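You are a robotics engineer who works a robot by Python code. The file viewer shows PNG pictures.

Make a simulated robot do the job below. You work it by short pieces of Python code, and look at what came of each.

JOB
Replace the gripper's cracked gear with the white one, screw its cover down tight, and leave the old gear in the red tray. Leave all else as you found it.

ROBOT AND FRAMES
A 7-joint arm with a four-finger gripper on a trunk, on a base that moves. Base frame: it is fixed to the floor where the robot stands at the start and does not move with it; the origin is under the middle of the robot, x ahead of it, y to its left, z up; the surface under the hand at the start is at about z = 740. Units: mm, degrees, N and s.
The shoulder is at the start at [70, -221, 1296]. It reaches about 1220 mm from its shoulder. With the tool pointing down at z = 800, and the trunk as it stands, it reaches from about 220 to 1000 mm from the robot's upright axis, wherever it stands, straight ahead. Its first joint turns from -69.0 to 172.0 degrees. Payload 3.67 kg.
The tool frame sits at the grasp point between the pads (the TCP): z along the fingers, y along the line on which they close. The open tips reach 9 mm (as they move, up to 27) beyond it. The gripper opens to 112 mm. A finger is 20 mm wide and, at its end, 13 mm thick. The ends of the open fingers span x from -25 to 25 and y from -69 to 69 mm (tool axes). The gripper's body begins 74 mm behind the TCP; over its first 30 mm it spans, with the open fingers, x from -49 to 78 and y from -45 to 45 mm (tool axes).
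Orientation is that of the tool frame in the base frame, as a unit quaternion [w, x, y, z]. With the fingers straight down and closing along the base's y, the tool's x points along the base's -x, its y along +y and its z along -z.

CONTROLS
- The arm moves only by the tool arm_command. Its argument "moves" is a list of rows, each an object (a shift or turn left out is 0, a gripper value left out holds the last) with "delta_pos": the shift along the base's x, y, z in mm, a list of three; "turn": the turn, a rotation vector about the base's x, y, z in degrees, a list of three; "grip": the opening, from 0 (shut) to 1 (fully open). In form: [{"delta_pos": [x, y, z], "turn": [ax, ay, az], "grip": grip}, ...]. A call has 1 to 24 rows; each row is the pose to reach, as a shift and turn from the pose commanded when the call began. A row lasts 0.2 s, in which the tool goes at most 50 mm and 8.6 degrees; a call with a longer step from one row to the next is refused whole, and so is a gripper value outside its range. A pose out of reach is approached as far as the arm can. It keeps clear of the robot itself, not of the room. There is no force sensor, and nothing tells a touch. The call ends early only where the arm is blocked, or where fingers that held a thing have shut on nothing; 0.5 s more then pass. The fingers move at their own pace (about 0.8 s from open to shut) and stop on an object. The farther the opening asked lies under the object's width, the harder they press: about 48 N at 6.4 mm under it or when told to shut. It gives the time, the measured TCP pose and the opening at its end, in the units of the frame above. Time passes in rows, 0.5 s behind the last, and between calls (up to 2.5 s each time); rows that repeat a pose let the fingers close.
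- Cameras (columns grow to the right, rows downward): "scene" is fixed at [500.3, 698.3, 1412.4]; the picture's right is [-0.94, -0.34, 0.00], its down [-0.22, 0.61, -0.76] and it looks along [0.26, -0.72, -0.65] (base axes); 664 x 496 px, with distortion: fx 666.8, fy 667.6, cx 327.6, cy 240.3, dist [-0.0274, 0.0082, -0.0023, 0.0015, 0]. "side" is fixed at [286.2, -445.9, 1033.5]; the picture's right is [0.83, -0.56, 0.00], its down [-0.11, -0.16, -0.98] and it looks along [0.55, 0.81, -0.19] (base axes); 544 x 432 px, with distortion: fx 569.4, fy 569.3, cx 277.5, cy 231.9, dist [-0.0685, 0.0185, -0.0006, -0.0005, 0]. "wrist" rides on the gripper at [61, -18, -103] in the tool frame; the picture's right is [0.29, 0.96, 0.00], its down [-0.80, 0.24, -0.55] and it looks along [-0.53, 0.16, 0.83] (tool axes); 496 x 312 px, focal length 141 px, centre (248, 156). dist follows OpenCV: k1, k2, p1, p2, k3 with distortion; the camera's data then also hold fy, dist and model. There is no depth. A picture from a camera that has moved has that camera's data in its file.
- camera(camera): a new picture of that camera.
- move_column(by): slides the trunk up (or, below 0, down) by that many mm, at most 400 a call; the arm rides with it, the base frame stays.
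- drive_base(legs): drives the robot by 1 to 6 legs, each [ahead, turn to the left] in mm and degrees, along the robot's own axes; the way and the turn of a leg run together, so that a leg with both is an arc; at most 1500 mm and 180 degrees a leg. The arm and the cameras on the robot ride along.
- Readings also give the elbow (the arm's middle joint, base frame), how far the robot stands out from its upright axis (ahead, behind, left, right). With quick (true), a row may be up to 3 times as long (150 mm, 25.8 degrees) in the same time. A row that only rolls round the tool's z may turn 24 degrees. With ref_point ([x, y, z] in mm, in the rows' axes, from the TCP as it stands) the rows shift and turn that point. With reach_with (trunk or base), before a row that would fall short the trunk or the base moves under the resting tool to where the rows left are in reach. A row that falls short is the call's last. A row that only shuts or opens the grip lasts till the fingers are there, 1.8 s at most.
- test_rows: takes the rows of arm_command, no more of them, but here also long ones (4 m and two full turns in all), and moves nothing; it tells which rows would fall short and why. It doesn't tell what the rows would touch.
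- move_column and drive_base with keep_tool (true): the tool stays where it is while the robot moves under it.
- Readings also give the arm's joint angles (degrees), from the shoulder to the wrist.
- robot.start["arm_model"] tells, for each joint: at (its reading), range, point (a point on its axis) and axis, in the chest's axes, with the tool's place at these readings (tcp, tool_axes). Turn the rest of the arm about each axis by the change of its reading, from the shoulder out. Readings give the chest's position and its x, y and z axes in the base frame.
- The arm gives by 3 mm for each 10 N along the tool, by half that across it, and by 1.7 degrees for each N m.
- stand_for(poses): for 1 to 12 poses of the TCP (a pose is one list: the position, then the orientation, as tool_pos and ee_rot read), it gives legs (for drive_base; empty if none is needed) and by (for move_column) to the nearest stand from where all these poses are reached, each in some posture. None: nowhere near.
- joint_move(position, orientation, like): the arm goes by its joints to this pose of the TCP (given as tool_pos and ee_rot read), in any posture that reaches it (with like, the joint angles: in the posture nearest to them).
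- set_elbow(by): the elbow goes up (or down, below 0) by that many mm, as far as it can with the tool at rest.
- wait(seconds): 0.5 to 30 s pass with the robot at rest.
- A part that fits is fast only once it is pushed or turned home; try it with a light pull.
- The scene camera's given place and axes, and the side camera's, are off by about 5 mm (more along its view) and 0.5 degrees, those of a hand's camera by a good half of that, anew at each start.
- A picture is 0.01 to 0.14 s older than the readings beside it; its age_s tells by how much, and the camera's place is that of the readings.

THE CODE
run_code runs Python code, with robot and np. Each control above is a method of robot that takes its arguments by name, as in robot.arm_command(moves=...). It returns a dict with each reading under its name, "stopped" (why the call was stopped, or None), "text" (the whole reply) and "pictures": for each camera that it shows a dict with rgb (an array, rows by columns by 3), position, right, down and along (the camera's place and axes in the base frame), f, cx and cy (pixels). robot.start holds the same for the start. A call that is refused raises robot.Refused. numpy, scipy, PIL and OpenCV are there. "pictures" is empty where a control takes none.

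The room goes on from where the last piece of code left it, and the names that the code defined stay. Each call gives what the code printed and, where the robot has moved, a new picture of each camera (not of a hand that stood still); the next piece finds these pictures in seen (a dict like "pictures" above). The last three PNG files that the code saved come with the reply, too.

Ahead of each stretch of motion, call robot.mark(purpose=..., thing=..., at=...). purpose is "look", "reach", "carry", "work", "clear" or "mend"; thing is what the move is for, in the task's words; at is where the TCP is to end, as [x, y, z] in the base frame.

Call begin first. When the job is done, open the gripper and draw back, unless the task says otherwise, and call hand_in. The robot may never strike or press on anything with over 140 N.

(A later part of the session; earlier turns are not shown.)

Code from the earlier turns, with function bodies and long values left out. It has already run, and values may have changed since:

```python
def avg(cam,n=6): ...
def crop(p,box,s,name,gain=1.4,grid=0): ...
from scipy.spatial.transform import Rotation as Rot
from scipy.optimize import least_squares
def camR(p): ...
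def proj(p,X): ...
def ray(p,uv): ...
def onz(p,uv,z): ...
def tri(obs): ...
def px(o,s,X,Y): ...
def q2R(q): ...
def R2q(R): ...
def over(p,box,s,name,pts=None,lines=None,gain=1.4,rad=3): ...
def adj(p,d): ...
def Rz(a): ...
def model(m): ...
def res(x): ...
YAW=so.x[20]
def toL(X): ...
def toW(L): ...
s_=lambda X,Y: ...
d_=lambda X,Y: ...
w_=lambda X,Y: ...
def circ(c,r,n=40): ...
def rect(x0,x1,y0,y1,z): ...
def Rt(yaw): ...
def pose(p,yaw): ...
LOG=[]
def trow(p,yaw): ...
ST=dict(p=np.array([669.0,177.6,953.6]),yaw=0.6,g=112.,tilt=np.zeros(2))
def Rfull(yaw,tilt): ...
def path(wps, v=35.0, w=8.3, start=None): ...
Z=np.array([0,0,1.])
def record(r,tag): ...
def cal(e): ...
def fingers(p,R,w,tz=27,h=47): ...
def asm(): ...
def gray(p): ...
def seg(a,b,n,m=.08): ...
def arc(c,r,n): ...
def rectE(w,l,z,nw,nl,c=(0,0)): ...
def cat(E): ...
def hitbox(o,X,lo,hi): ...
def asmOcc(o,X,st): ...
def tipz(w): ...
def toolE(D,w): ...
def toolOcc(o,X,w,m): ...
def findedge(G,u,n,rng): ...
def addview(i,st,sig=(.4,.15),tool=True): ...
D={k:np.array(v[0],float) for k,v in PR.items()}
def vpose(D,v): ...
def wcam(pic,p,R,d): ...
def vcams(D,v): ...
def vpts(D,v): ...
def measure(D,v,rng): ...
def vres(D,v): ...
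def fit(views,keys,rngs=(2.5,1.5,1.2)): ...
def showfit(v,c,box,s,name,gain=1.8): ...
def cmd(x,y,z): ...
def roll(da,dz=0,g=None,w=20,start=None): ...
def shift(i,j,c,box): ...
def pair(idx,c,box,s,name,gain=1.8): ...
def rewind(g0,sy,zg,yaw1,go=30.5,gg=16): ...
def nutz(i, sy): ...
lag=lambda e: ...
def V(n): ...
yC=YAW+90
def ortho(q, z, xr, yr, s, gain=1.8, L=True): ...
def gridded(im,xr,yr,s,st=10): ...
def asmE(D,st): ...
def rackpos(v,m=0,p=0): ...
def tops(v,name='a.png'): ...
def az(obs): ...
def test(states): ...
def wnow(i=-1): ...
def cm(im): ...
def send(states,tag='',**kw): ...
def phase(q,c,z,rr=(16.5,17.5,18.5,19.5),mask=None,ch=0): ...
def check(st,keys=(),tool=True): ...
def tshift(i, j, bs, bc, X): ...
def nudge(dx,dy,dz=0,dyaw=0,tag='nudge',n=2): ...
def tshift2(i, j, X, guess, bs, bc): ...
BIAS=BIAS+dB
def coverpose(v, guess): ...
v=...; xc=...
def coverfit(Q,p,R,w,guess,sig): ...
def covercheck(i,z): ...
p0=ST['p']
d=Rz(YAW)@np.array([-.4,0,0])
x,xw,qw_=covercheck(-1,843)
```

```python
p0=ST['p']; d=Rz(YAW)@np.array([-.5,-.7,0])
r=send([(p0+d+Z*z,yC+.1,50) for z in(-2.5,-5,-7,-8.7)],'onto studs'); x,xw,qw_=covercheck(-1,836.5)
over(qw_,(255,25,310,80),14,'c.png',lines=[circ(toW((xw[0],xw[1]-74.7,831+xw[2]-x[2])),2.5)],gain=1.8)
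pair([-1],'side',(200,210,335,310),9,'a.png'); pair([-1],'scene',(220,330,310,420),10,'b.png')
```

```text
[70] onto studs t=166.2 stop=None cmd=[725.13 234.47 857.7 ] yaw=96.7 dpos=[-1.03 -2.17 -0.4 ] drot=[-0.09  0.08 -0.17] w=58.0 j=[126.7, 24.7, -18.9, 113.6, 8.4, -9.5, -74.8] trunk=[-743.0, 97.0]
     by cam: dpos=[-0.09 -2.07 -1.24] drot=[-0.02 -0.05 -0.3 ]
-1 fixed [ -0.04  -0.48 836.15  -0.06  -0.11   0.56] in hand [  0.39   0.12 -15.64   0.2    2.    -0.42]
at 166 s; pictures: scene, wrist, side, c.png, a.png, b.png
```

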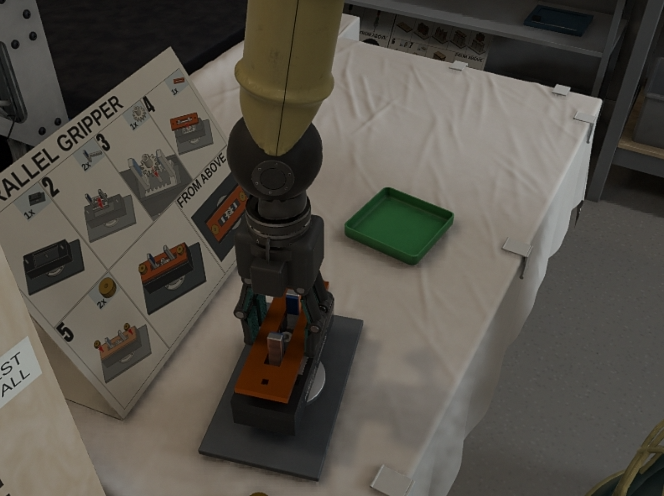

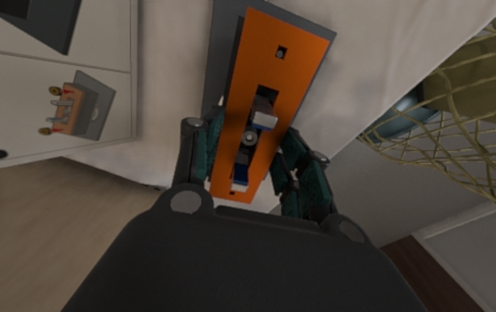

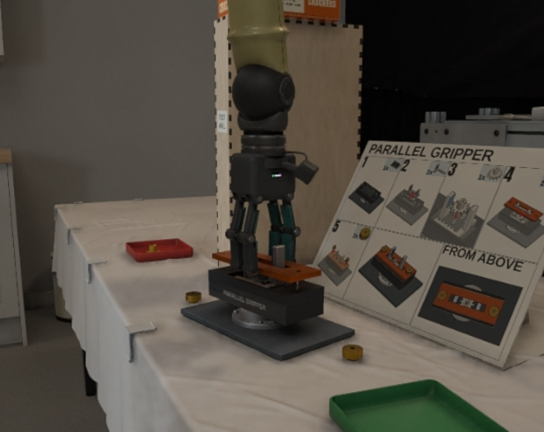

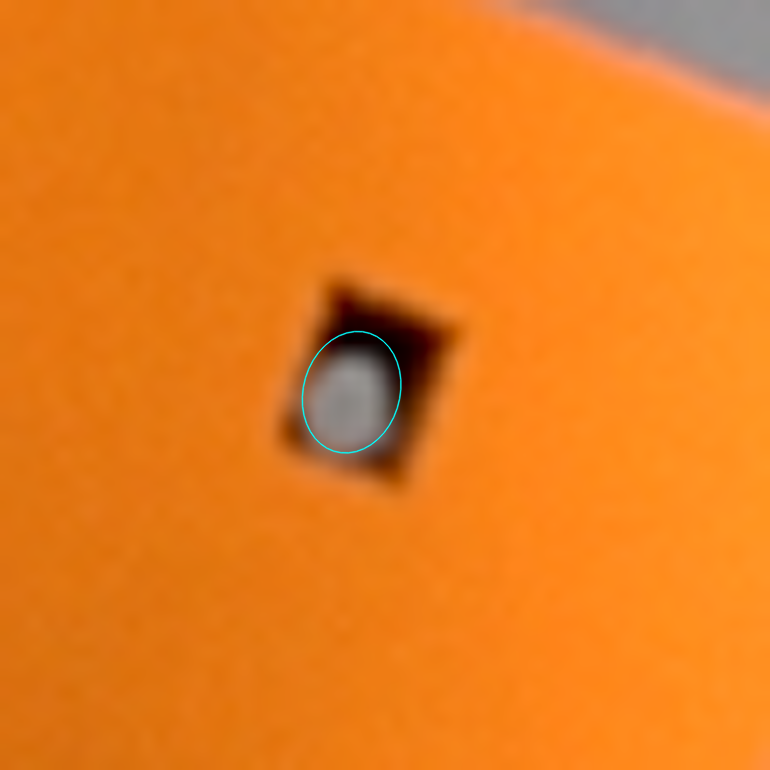

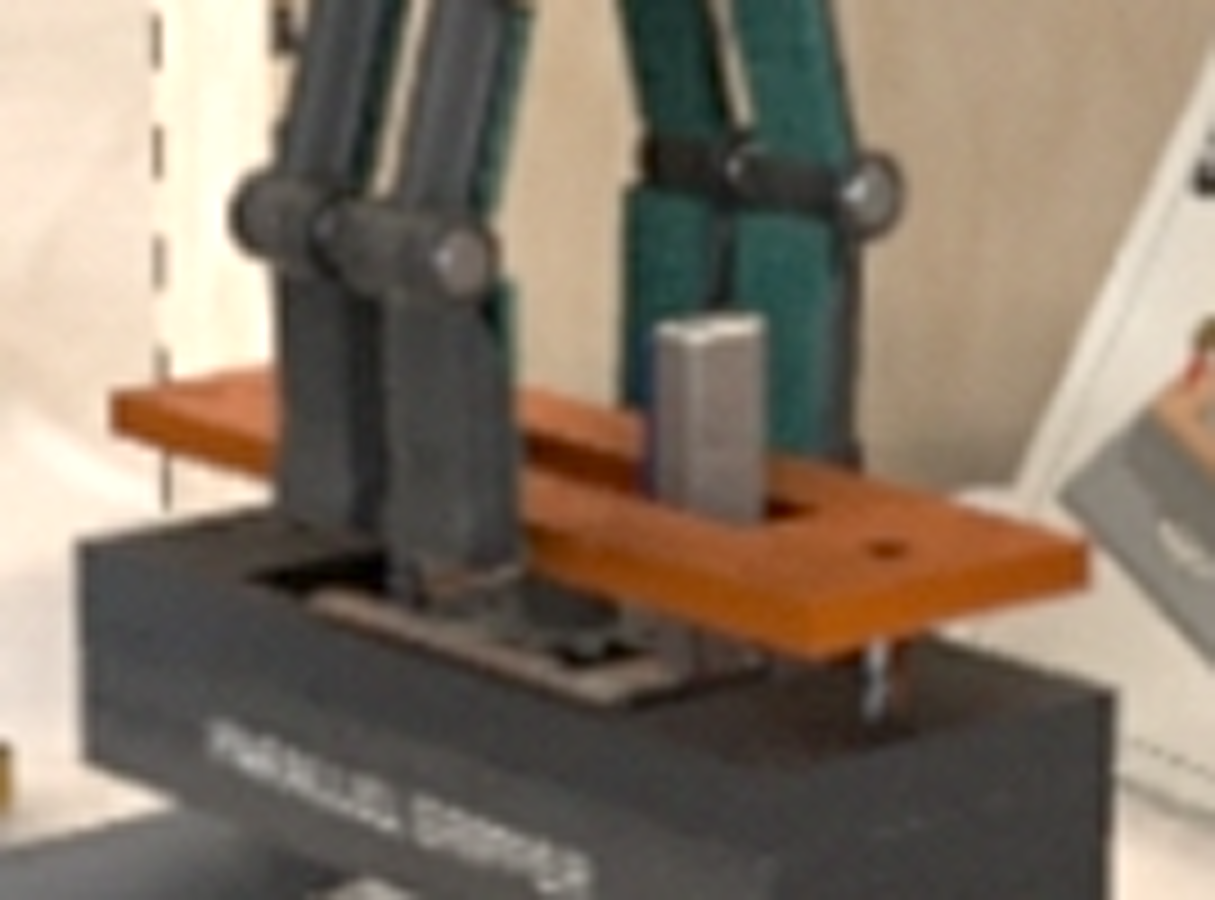

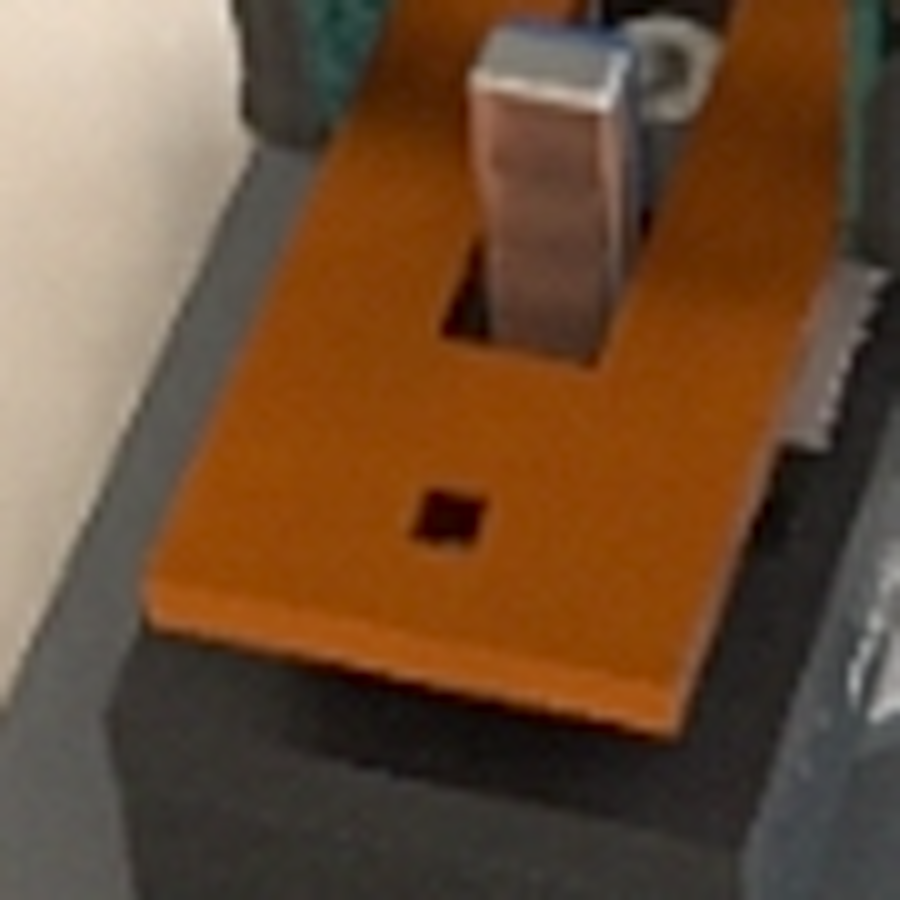

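```python
p0=ST['p']; d=Rz(YAW)@np.array([0,.3,0]); y=ST['yaw']
r=send([(p0+d+Z*z,y,50) for z in(-3,-6,-8)],'cover down'); print('lag',lag(LOG[-1])); assert lag(LOG[-1])>-2
r=send([(p0+d+Z*z,y,50) for z in(-12,-16,-18.7)],'cover down'); x,xw,qw_=covercheck(-1,819); v=check('cgj',['jP','jM','gz'])
pair([32,-1],'side',(200,220,335,310),5,'a.png'); pair([32,-1],'wrist',(170,0,350,220),3.5,'c.png'); pair([32,-1],'scene',(220,310,320,430),6,'b.png')
```

```text
[71] cover down t=167.3 stop=None cmd=[725.1  234.77 849.7 ] yaw=96.7 dpos=[-2.2  -1.77 -0.4 ] drot=[-0.09  0.08 -0.17] w=58.0 j=[125.8, 25.0, -18.4, 113.1, 8.3, -9.0, -74.7] trunk=[-743.0, 97.0]
     by cam: dpos=[ 0.73 -1.65 -1.42] drot=[-0.01 -0.04 -0.29]
lag 0.9120124495814252
[72] cover down t=168.3 stop=None cmd=[725.1  234.77 839.  ] yaw=96.7 dpos=[ 0.2  -1.57 -0.1 ] drot=[-0.09  0.08 -0.17] w=58.0 j=[124.7, 25.4, -17.9, 112.5, 8.1, -8.5, -74.7] trunk=[-743.0, 97.0]
     by cam: dpos=[ 1.93 -1.97  0.94] drot=[ 0.07 -0.06 -0.17]
-1 fixed [  0.89  -0.55 818.87  -0.06   0.03   0.01] in hand [  0.12  -0.28 -18.49  -0.33   0.06   0.03]
tool in L [  0.34  -0.2  838.27] rot [-0.01 -0.24 -0.19] p-cmd [ 0.31 -4.73 -0.73] cost/n 0.114 {'jP': 33.87, 'jM': 34.39, 'gz': 826.0}
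at 168 s; pictures: scene, wrist, side, a.png, c.png, b.png
```

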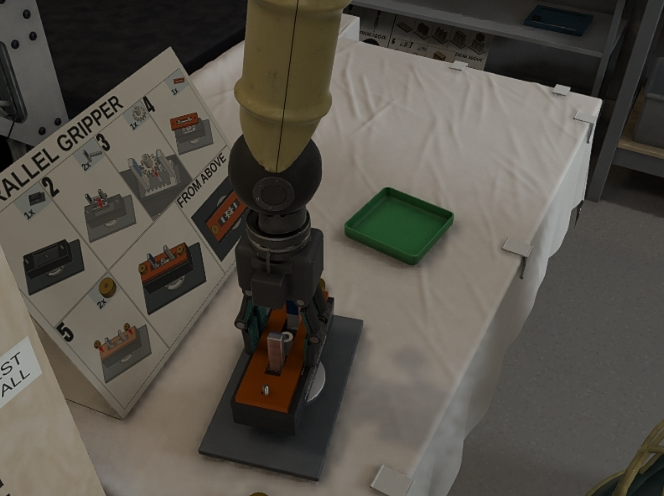

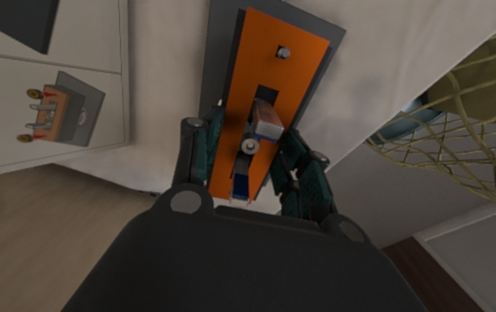

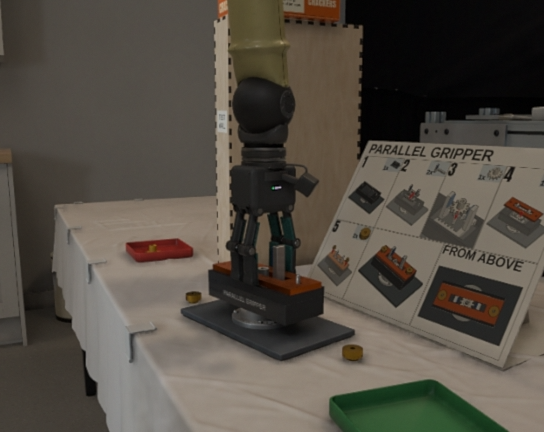

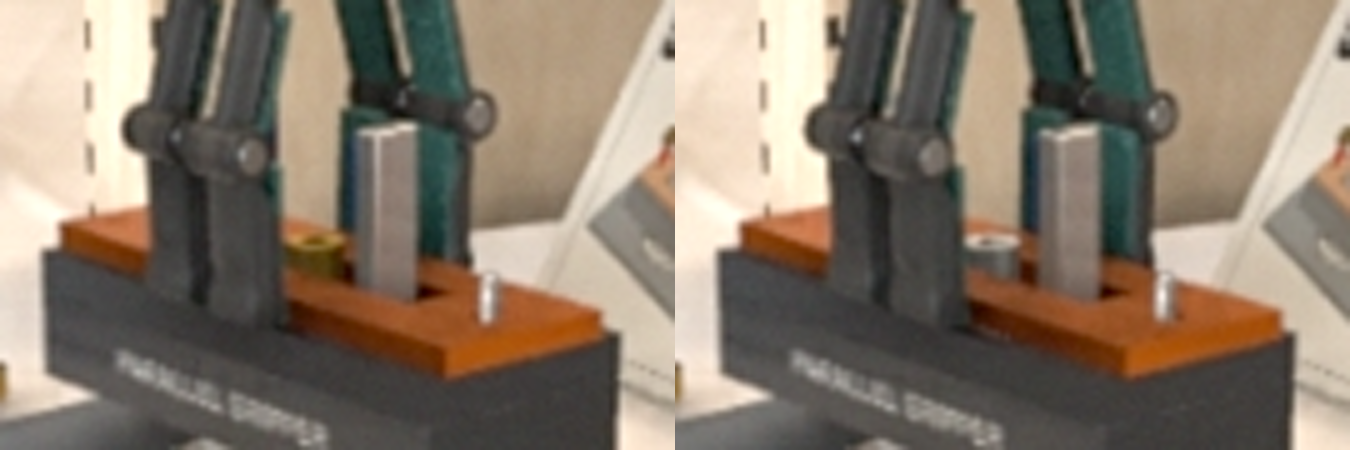

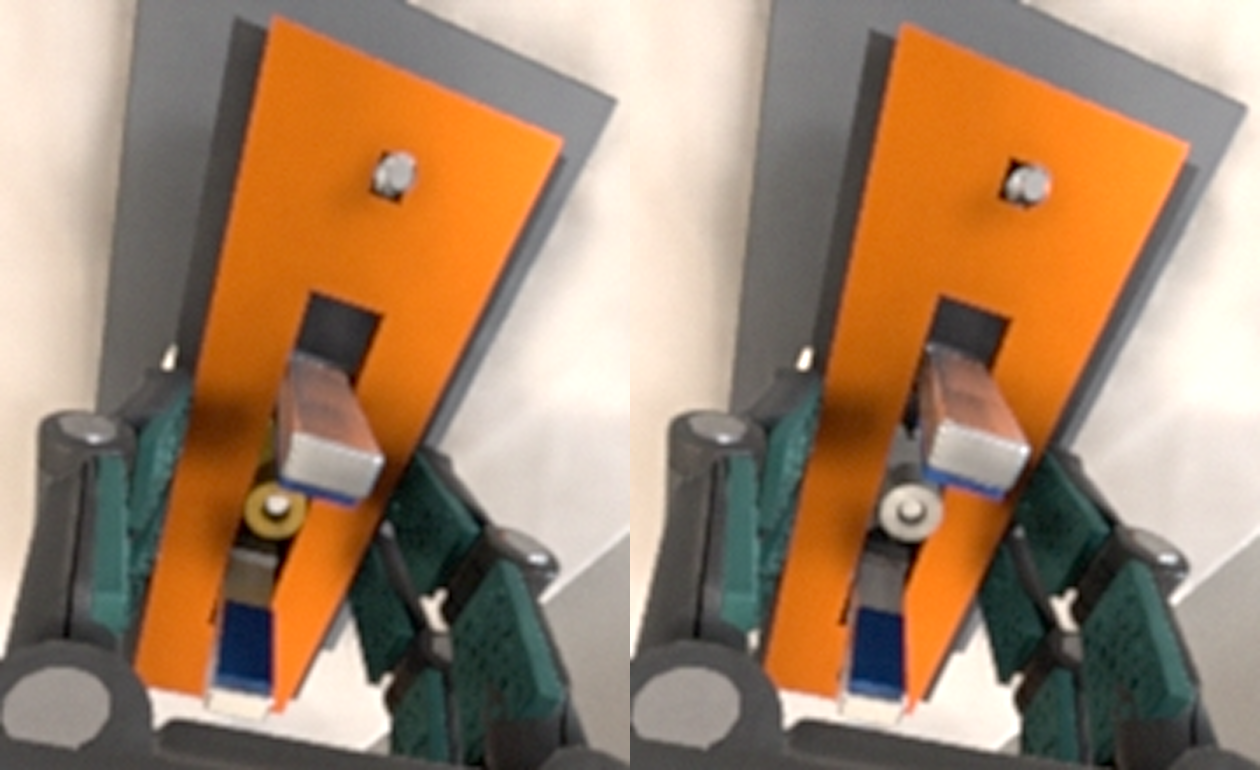

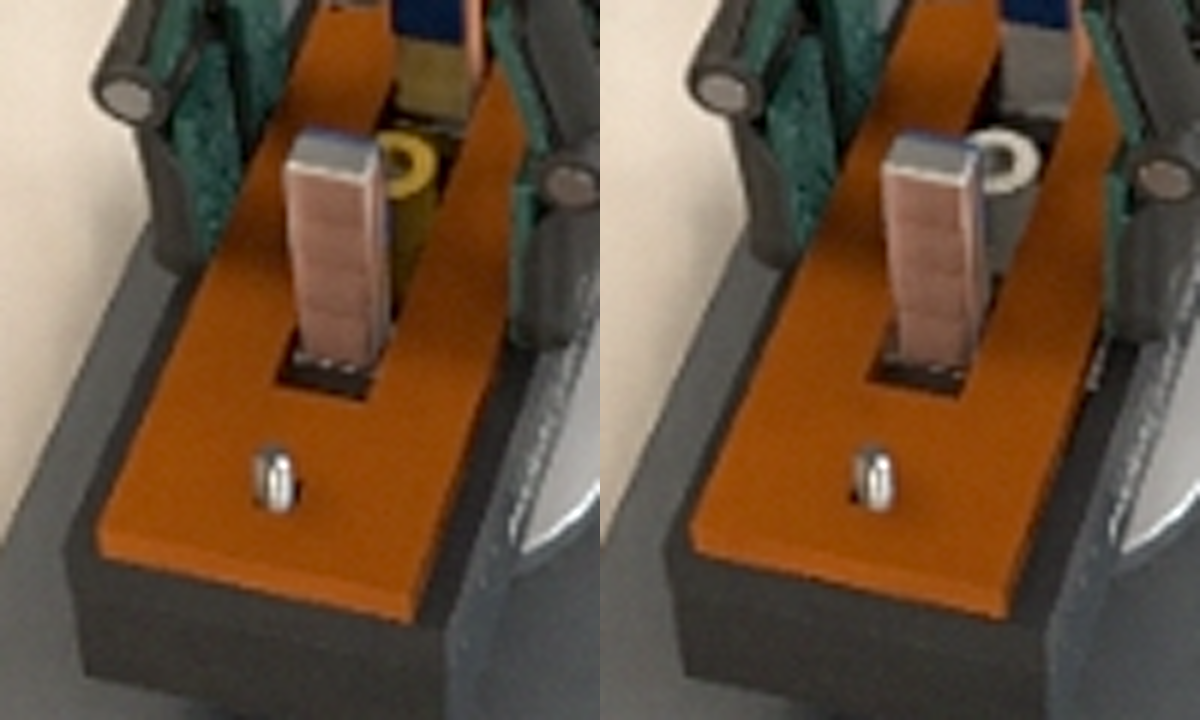

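```python
p1=ST['p']+Rz(YAW)@np.array([-.9,.5,.3]); y=ST['yaw']
r=send([(p1,y,50)],'centre cover')
robot.mark(purpose='clear',thing="the cover",at=list(p1+Z*30))
r=send([(p1,y,68),(p1+Z*28,y,68)],'release cover'); xcv,_,_=covercheck(-1,819)
Qf={c:adj(LOG[62]['pics'][c],D[c]) for c in('scene','side')}
nw,e_=tri([(Qf['scene'],px((245,280),7,1090-595,22)),(Qf['side'],px((190,180),5,813,841))]); print('nut M',toL(nw),e_)
pM=np.r_[nw[:2],nw[2]+16.3]-BIAS+Z*1.0
robot.mark(purpose='reach',thing="the cover's first thumb nut",at=list(pM))
yN=YAW+190
r=send(path([(cmd(0,-6,900),y+10,60),(cmd(4,-85,905),y+45,45),(cmd(9,-158,868),y+72,37),(pM+Z*55,yN-8,36),(pM+Z*19,yN,36)],v=30),'over nut M'); v=check('g')
p,R=vpose(D,v); Q=vcams(D,v)
over(Q['wrist'],(200,80,310,200),8,'b.png',lines=[circ(nw,13),circ(nw,2.6)]+fingers(p,R,36),gain=1.6); over(Q['side'],(310,290,400,375),10,'c.png',lines=[circ(nw,13)]+fingers(p,R,36),gain=1.8)
```

```text
[73] centre cover t=168.6 stop=None cmd=[724.15 235.16 839.3 ] yaw=96.7 dpos=[ 0.65 -1.76 -0.4 ] drot=[-0.09  0.08 -0.17] w=58.0 j=[124.7, 25.3, -17.9, 112.6, 8.2, -8.5, -74.6] trunk=[-743.0, 97.0]
     by cam: dpos=[ 0.35 -2.52 -0.12] drot=[ 0.11 -0.07 -0.32]
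[74] release cover t=170.3 stop=None cmd=[724.15 235.16 867.3 ] yaw=96.7 dpos=[-0.35 -1.46  1.2 ] drot=[-0.09  0.08 -0.01] w=67.7 j=[127.9, 24.2, -19.3, 114.2, 7.8, -10.0, -74.1] trunk=[-743.0, 97.0]
     by cam: dpos=[-0.46 -0.32 -0.48] drot=[ 0.02  0.   -0.24]
-1 fixed [  0.16   0.13 818.84  -0.09   0.01   0.  ] in hand [  0.07  -0.3  -21.98  -0.02  -0.02  -0.11]
nut M [   9.78 -168.3   751.42] [0.02 0.02]
[75] over nut M t=174.0 stop=None cmd=[754.32  68.01 788.92] yaw=196.6 dpos=[-0.62 -1.11  0.98] drot=[-0.21 -0.15  0.13] w=36.8 j=[127.4, 44.0, -25.4, 113.9, -51.8, -3.1, -133.7] trunk=[-743.0, 97.0]
     by cam: dpos=[-0.44 -0.52 -0.14] drot=[-0.01 -0.14 -0.04]
tool in L [  11.14 -166.83  785.4 ] rot [-0.24 -0.41  0.1 ] p-cmd [ 0.84 -2.28 -3.52] cost/n 0.078 {}
at 174 s; pictures: scene, wrist, side, b.png, c.png
```

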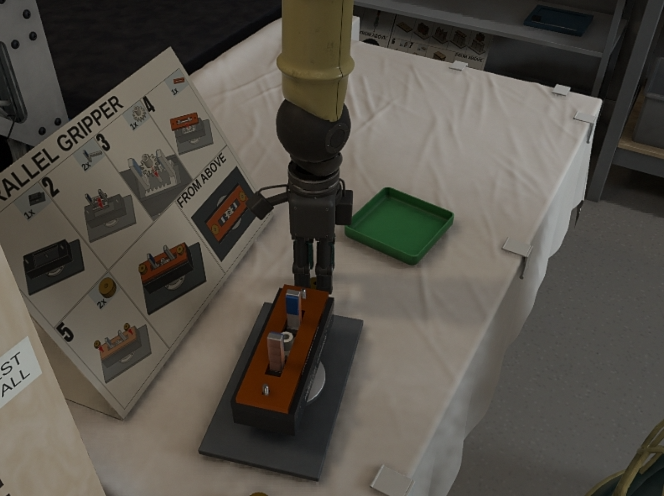

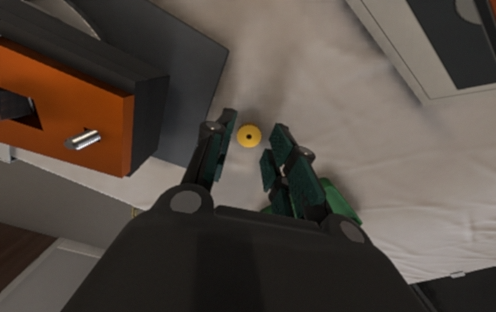

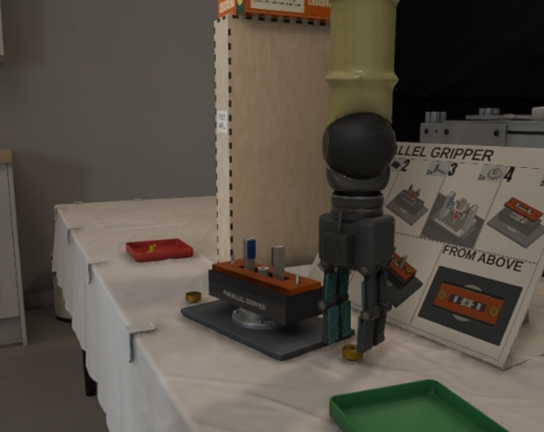

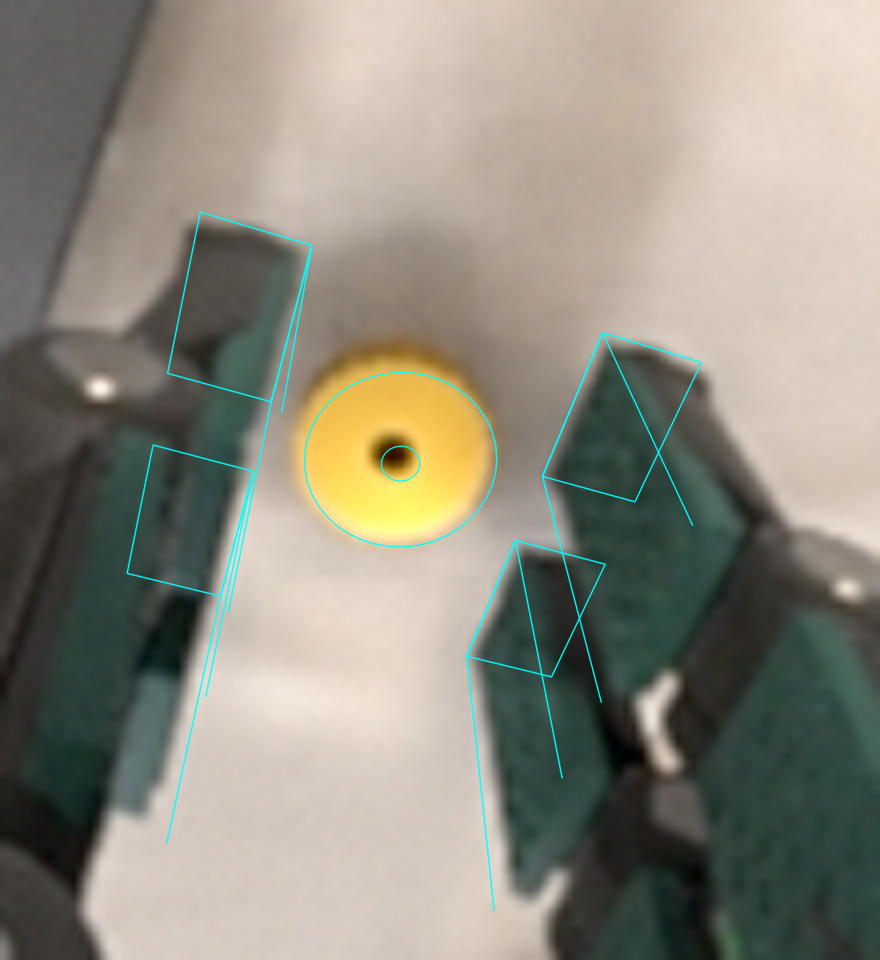

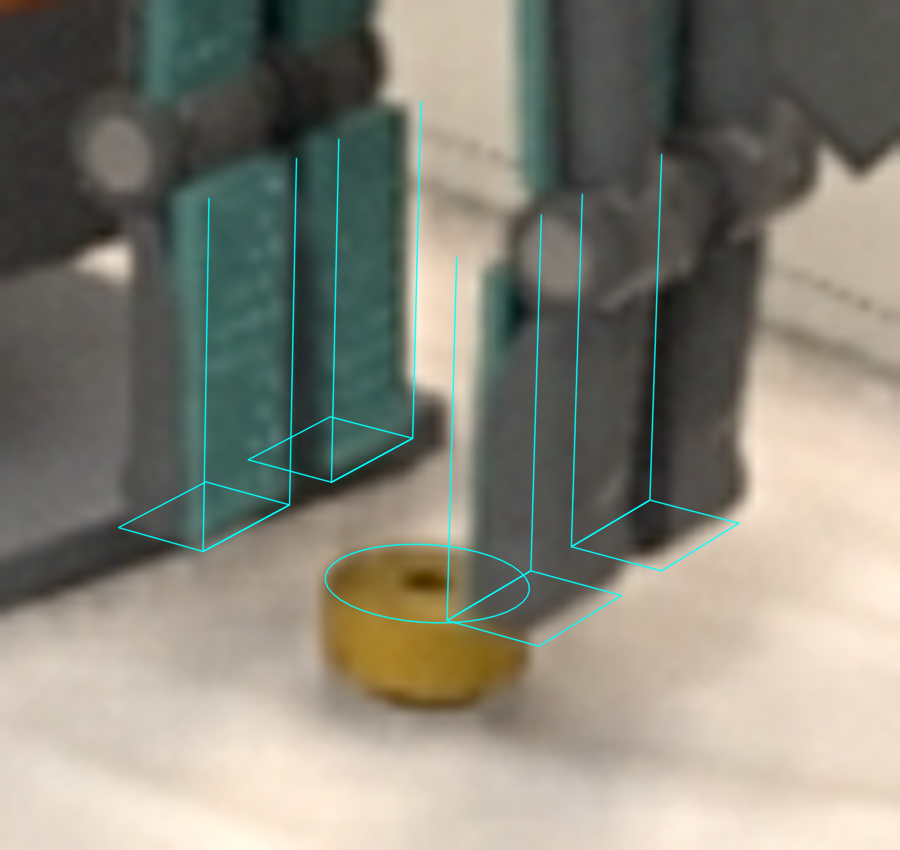

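```python
WT=wcam(LOG[-1]['pics']['wrist'],np.zeros(3),np.eye(3),D['wrist'])
def intool(u,z): return onz(WT,u,z)
def hole(i,c=(249,145),rr=5):
    G=gray(LOG[i]['pics']['wrist']); x,y=int(round(c[0])),int(round(c[1])); Pm=G[y-rr:y+rr+1,x-rr:x+rr+1]; w=np.clip((np.median(Pm)*.75+Pm.min()*.25)-Pm,0,None)
    yy,xx=np.mgrid[y-rr:y+rr+1,x-rr:x+rr+1]; return np.array([(w*xx).sum(),(w*yy).sum()])/w.sum()
for i in(3,14,16,17,27,29): print(i,hole(i),intool(hole(i),16))
u=hole(-1,px((200,80),8,393,455)); nt=intool(u,35.5); print(u,nt)
pM=ST['p']+Rt(yN)@np.r_[nt[:2],0]-Z*19.3
r=send([(pM+Z*9,yN,35),(pM+Z*2,yN,34),(pM,yN,34),(pM,yN,16)],'grasp nut M'); print(hole(-1),intool(hole(-1),16))
yS=YAW+250; sM=cmd(0,-74.7,867.5)
robot.mark(purpose='carry',thing="the cover's first thumb nut",at=list(cmd(0,-74.7,853)))
r=send(path([(pM+Z*45,yN+10,16),(cmd(8,-155,862),yN+27,16),(cmd(2,-100,885),yS-8,16),(cmd(0,-77,880),yS,16),(sM+Z*3,yS,16)],v=28)+[(sM,yS,16)],'over stud M'); v=check('cg'); print(hole(-1),intool(hole(-1),16)); print([l for l in r['text'].split('\n') if 'allow' in l])
pair([16,-1],'side',(270,235,330,305),10,'a.png'); showfit(v,'wrist',(170,0,330,210),5,'c.png')
```

```text
3 [248.82 145.43] [-1.79 -0.04 16.  ]
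14 [250.07 144.65] [-0.62  0.87 16.  ]
16 [248.75 144.79] [-1.13 -0.31 16.  ]
17 [250.39 144.93] [-0.83  1.26 16.  ]
27 [249.17 145.25] [-1.51  0.23 16.  ]
29 [248.88 145.27] [-1.61 -0.04 16.  ]
[248.54 136.23] [-1.39 -0.29 35.5 ]
[76] grasp nut M t=175.4 stop=None cmd=[752.9   67.89 769.62] yaw=196.6 dpos=[-2.3  -1.49  0.68] drot=[-0.11 -0.02  0.13] w=24.0 j=[124.0, 43.9, -24.0, 112.8, -51.8, -1.4, -133.0] trunk=[-743.0, 97.0]
     by cam: dpos=[-1.14 -1.65  1.01] drot=[-0.02  0.02 -0.11]
[249.94 142.55] [ 1.55  0.07 16.  ]
[77] over stud M t=178.1 stop=None cmd=[733.92 159.88 868.7 ] yaw=256.6 dpos=[-1.42 -0.18  0.3 ] drot=[-0.02 -0.16  0.05] w=24.0 j=[140.3, 48.8, -16.4, 117.5, -76.5, -22.6, -167.6] trunk=[-743.0, 97.0]
     by cam: dpos=[-1.97  0.19 -0.68] drot=[ 0.16  0.1  -0.09]
tool in L [  0.12 -73.01 866.52] rot [ 0.18 -0.24  0.1 ] p-cmd [-0.43 -2.21 -2.18] cost/n 0.066 {}
[249.79 142.54] [ 1.52 -0.07 16.  ]
["joints allow a turn about the tool's z of: [360.0, 0.0]"]
at 178 s; pictures: scene, wrist, side, a.png, c.png
```

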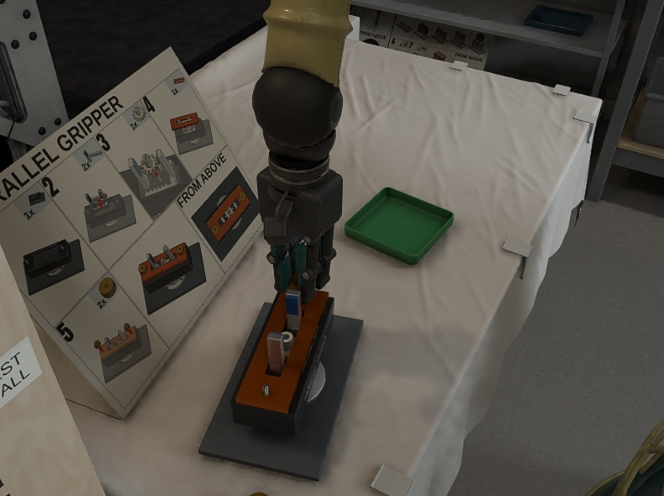

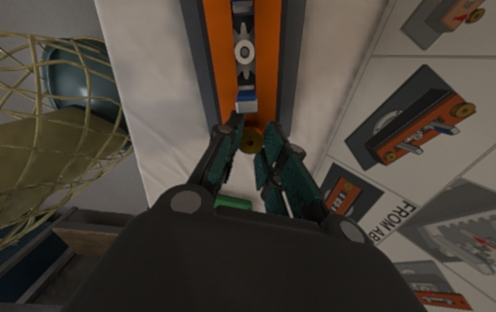

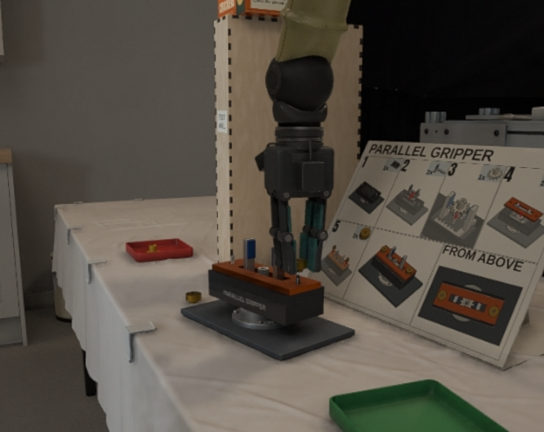

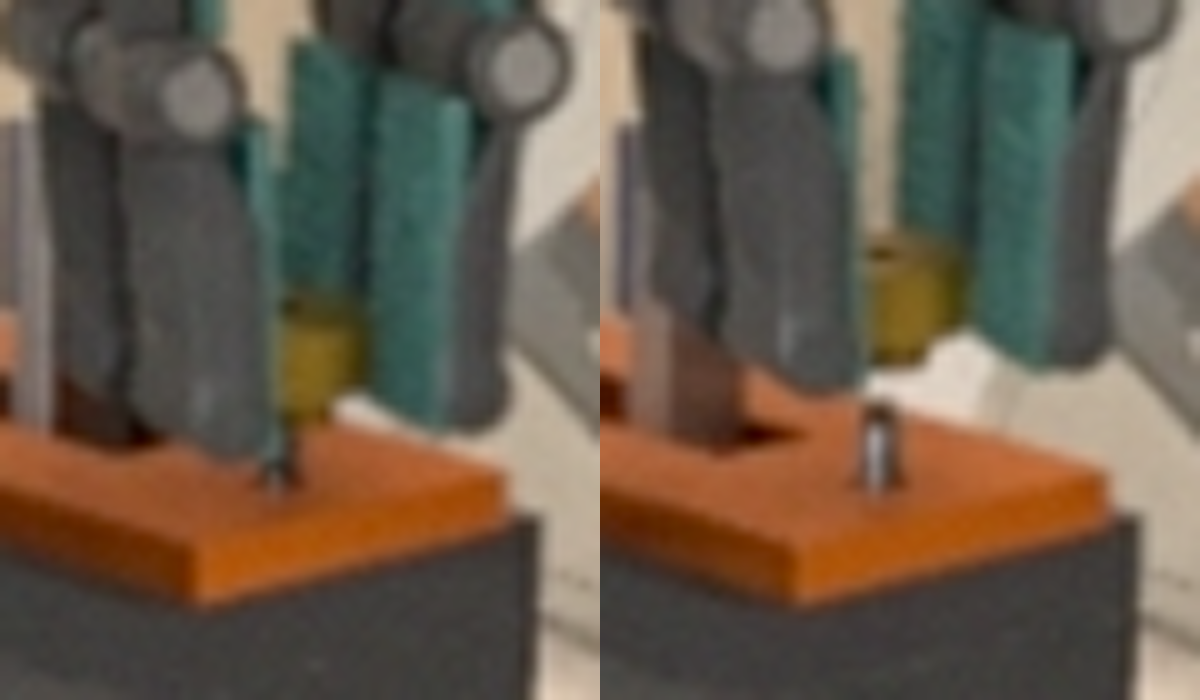

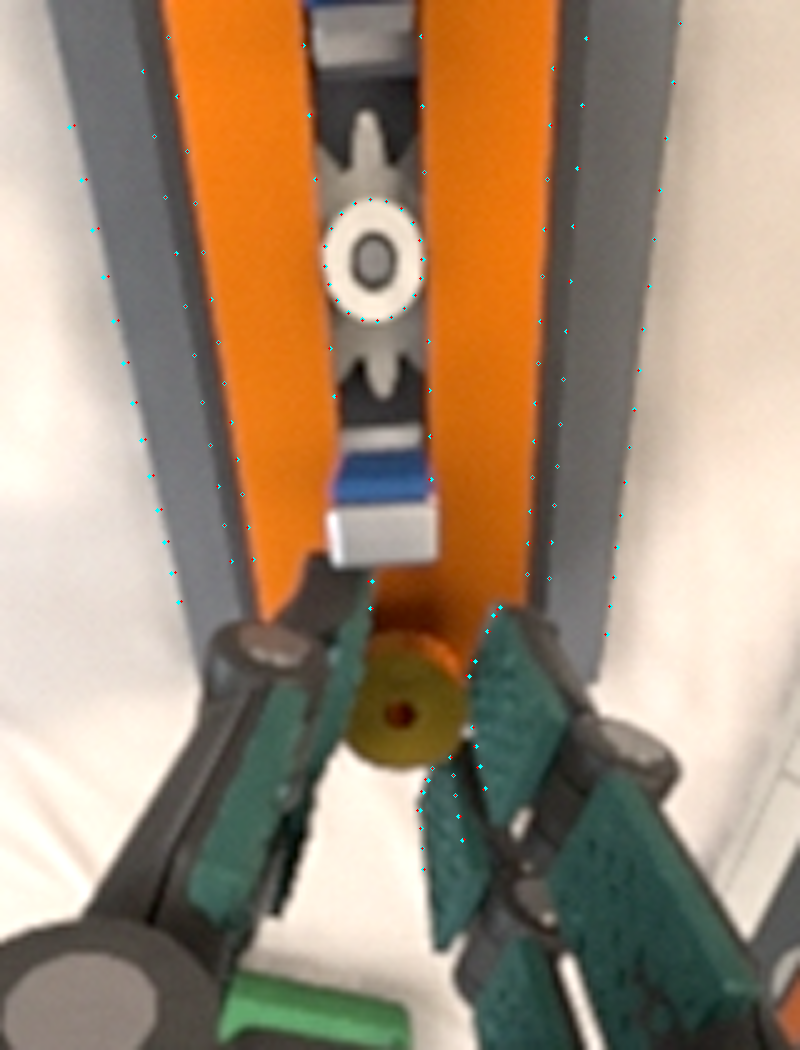

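```python
for i,zz in((14,853.3),(16,859.2),(9,854.3)):
    X=toW((0,-74.7,zz+15)); 
    dd=tshift2(i,-1,X,Z*(867-zz),(280,225,322,262),(276,245,332,285)); print(i,dd@Rz(YAW))
Qf={c:adj(LOG[-1]['pics'][c],D[c]) for c in('scene','side')}
ax=[toW([(0,-74.7,819),(0,-74.7,856)])]
Ls=ax+[circ(toW((0,-74.7,850.3)),13),circ(toW((0,-74.7,831)),2.5)]
over(Qf['side'],(282,250,315,292),24,'a.png',lines=Ls,gain=2); over(Qf['scene'],(286,266,324,304),24,'b.png',lines=Ls,gain=3)
def nutfit(i,z0=16):
    q=dict(WT); q['rgb']=LOG[i]['pics']['wrist']['rgb']; X,T=arc((0,0,0),13.1,72); x=np.r_[intool(hole(i,(249.5,144)),z0)]; im=q['rgb'].astype(float); G=im[...,1]-im[...,2]
    for rg in(2,1.5,1.2):
        u=proj(q,X+x); t=proj(q,X+x+T*.1)-u; t/=np.linalg.norm(t,axis=1)[:,None]; n=np.c_[t[:,1],-t[:,0]]; ok=~toolOcc(q['position'],X+x,LOG[i]['w'],0.0); m,s=findedge(gray(q),u,n,rg); ok&=s>2.5
        x=least_squares(lambda y:np.r_[((proj(q,(X+y)[ok])-m[ok])*n[ok]).sum(1)/.35,(y[2]-z0)/.1],x,loss='soft_l1').x
    return x,ok.sum()
for i,z0 in((1,15.5),(3,15.5),(14,16),(16,16),(29,16),(-1,16.7)): print(i,nutfit(i,z0))
pair([1,16,-1],'wrist',(228,120,272,165),10,'c.png',2.2)
```

```text
14 [ 0.62  0.87 14.19]
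16 [0.8  0.34 8.11]
9 [ 0.64  0.94 13.33]
1 (array([-0.39,  0.23, 15.52]), np.int64(39))
3 (array([-0.62,  0.33, 15.51]), np.int64(30))
14 (array([-0.76,  0.32, 16.  ]), np.int64(30))
16 (array([-1.03,  0.2 , 16.01]), np.int64(20))
29 (array([-1.54,  0.74, 16.  ]), np.int64(32))
-1 (array([ 1.05,  0.55, 16.72]), np.int64(31))
at 178 s; pictures: a.png, b.png, c.png
```

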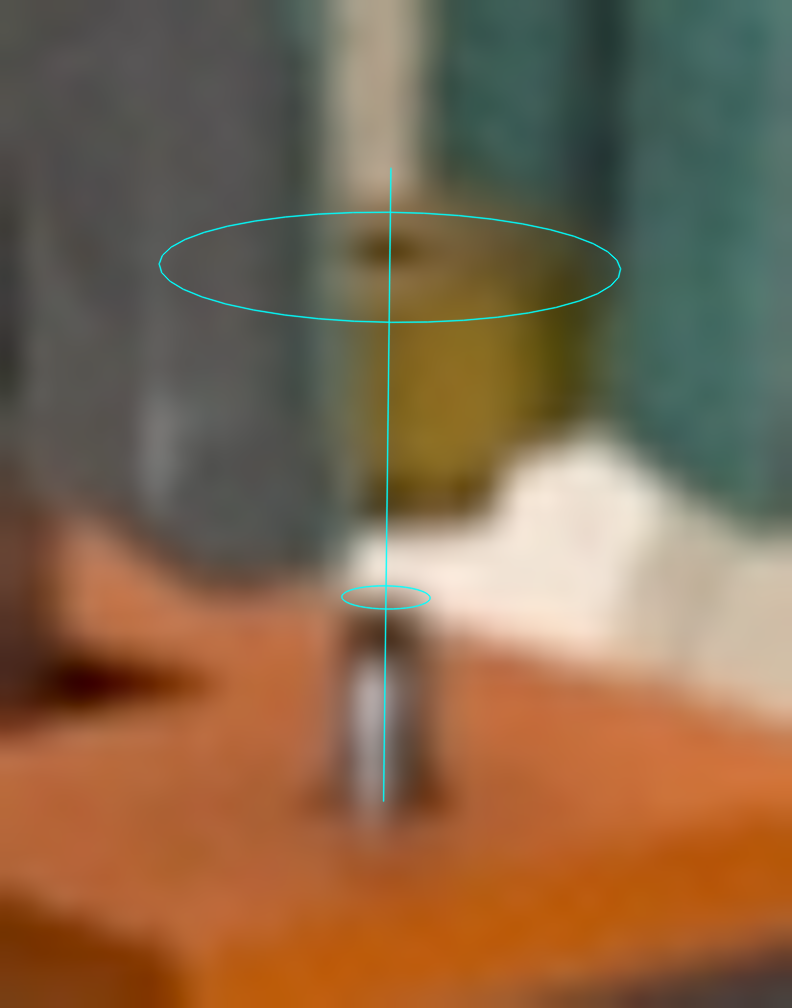

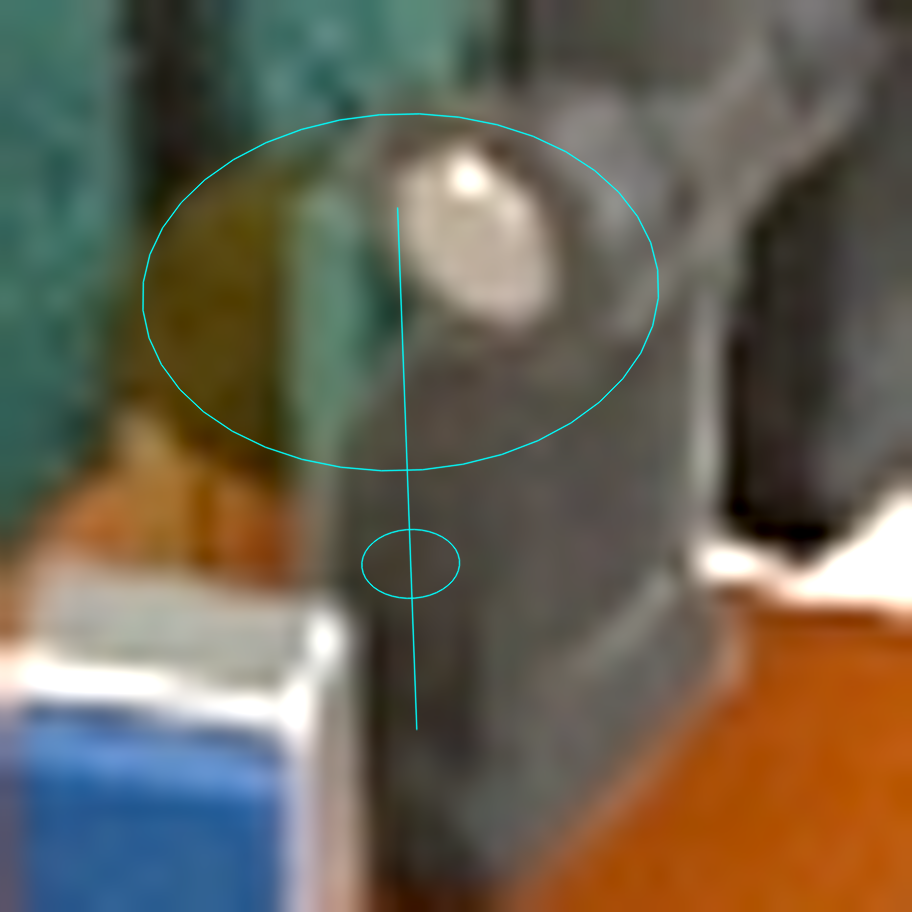

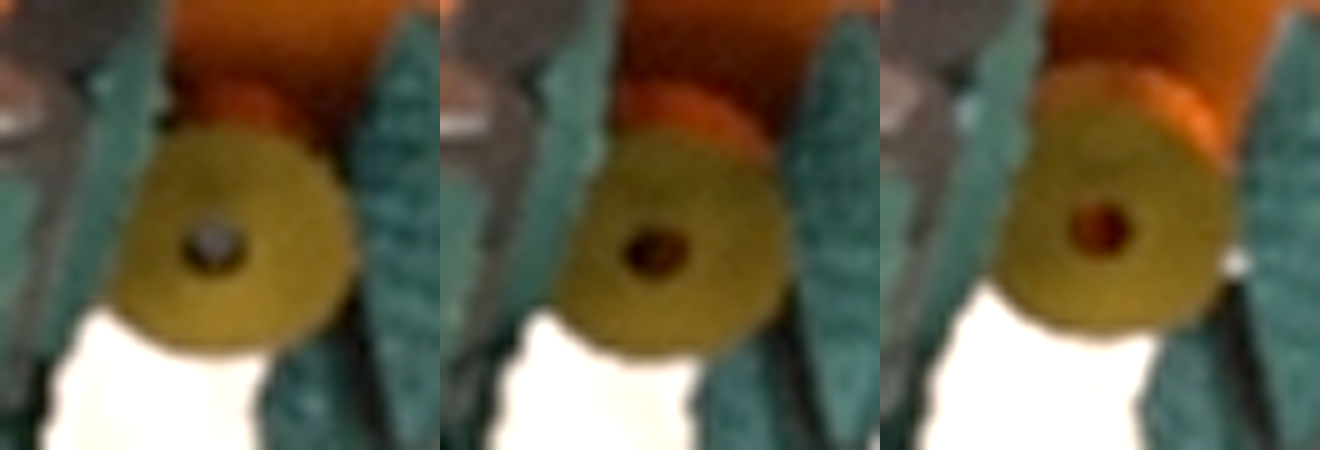

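```python
iH=len(LOG)-1
def relM(z,i=None):
    i=iH if i is None else i
    dd=tshift2(i,-1,toW((0,-74.7,882)),Z*z,(280,215,322,252),(276,238,332,278))@Rz(YAW); print('moved',dd); return dd
r=nudge(-1.2,-1.65,-3.8); dd=relM(-3.8); off=np.array([1.2,1.65])+dd[:2]; print('off',off)
Qf={c:adj(LOG[-1]['pics'][c],D[c]) for c in('scene','side')}
Ls=ax+[circ(toW((0,-74.7,851+dd[2])),13),circ(toW((0,-74.7,831)),2.5)]
over(Qf['side'],(282,250,315,292),20,'a.png',lines=Ls,gain=2); over(Qf['scene'],(286,266,324,304),20,'b.png',lines=Ls,gain=3)
```

```text
[78] nudge t=178.7 stop=None cmd=[732.91 158.11 864.9 ] yaw=256.6 dpos=[-1.11  1.29 -0.7 ] drot=[-0.02 -0.16  0.05] w=24.0 j=[139.5, 48.6, -16.3, 117.4, -77.1, -21.9, -166.9] trunk=[-743.0, 97.0]
     by cam: dpos=[-0.64  0.9  -1.18] drot=[ 0.07  0.   -0.13]
moved [-0.99 -1.4  -4.76]
off [0.21 0.25]
at 179 s; pictures: scene, wrist, side, a.png, b.png
```

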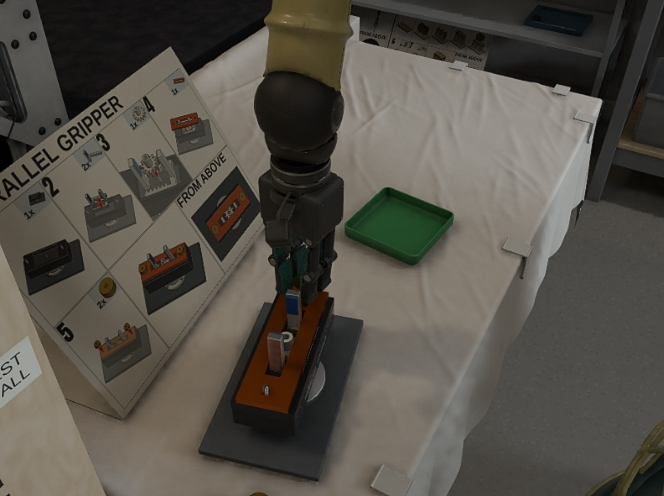

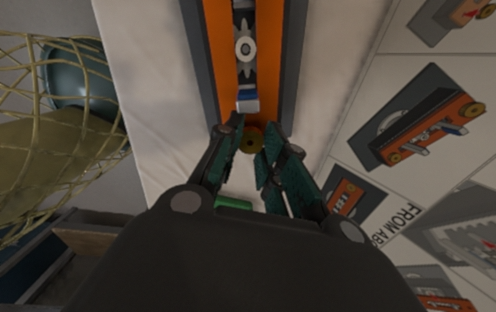

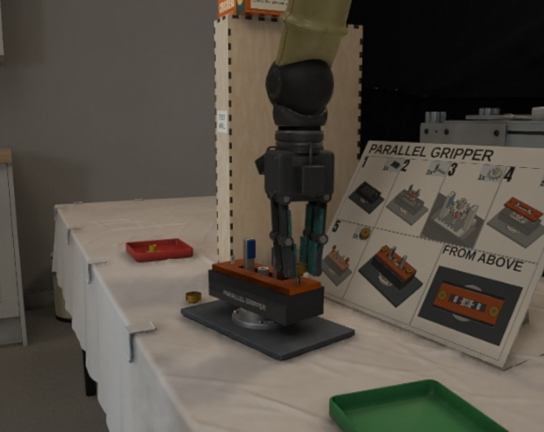

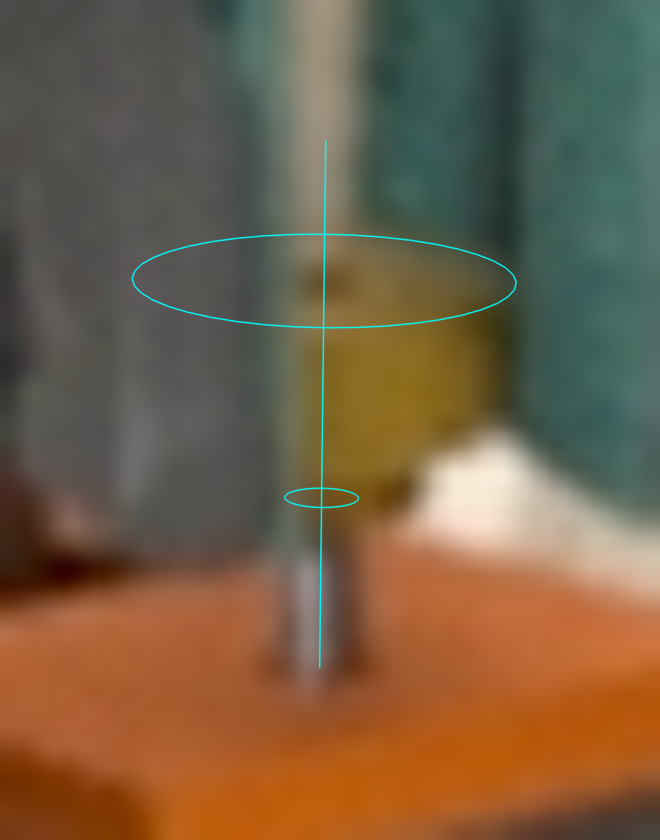

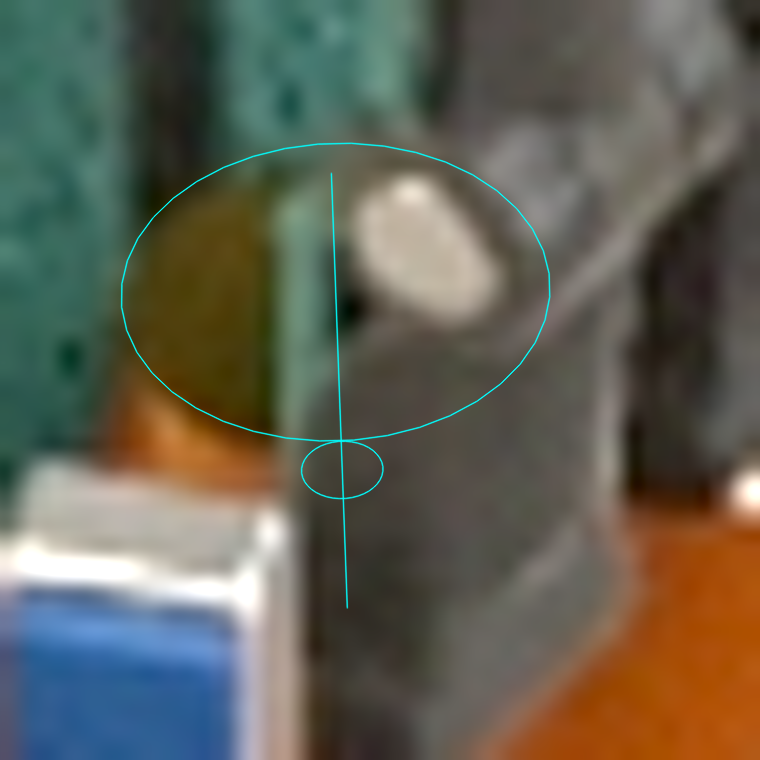

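```python
r=nudge(-.1,-.1,-4.5); dd=relM(-9)
if dd[2]<-7.5:
    r=nudge(0,0,-7.5,n=3); dd=relM(-14)
print('nut top',851+dd[2], hole(-1,(249.5,143)))
Qf={c:adj(LOG[-1]['pics'][c],D[c]) for c in('scene','side')}
Ls=ax+[circ(toW((0,-74.7,851+dd[2])),13)]
over(Qf['side'],(282,250,315,292),20,'a.png',lines=Ls,gain=2); pair([iH,-1],'wrist',(228,120,272,165),10,'c.png',2.2)
```

```text
[79] nudge t=179.3 stop=None cmd=[732.83 158.   860.4 ] yaw=256.6 dpos=[-0.63 -0.9   0.4 ] drot=[ 0.14 -0.18  0.05] w=24.0 j=[139.0, 48.5, -16.3, 117.3, -77.5, -21.4, -166.6] trunk=[-743.0, 97.0]
     by cam: dpos=[-1.4  -0.95 -1.46] drot=[ 0.15 -0.06 -0.09]
moved [-1.35 -2.02 -8.48]
[80] nudge t=180.1 stop=None cmd=[732.83 158.   852.9 ] yaw=256.6 dpos=[-1.83 -0.7   3.3 ] drot=[ 0.05 -0.25  0.05] w=24.0 j=[138.2, 48.5, -16.1, 117.0, -77.8, -21.0, -166.3] trunk=[-743.0, 97.0]
     by cam: dpos=[-1.35 -0.9   3.47] drot=[ 0.12  0.01 -0.12]
moved [ -1.49  -2.8  -12.46]
nut top 838.5433042501405 [249.56 142.41]
at 180 s; pictures: scene, wrist, side, a.png, c.png
```

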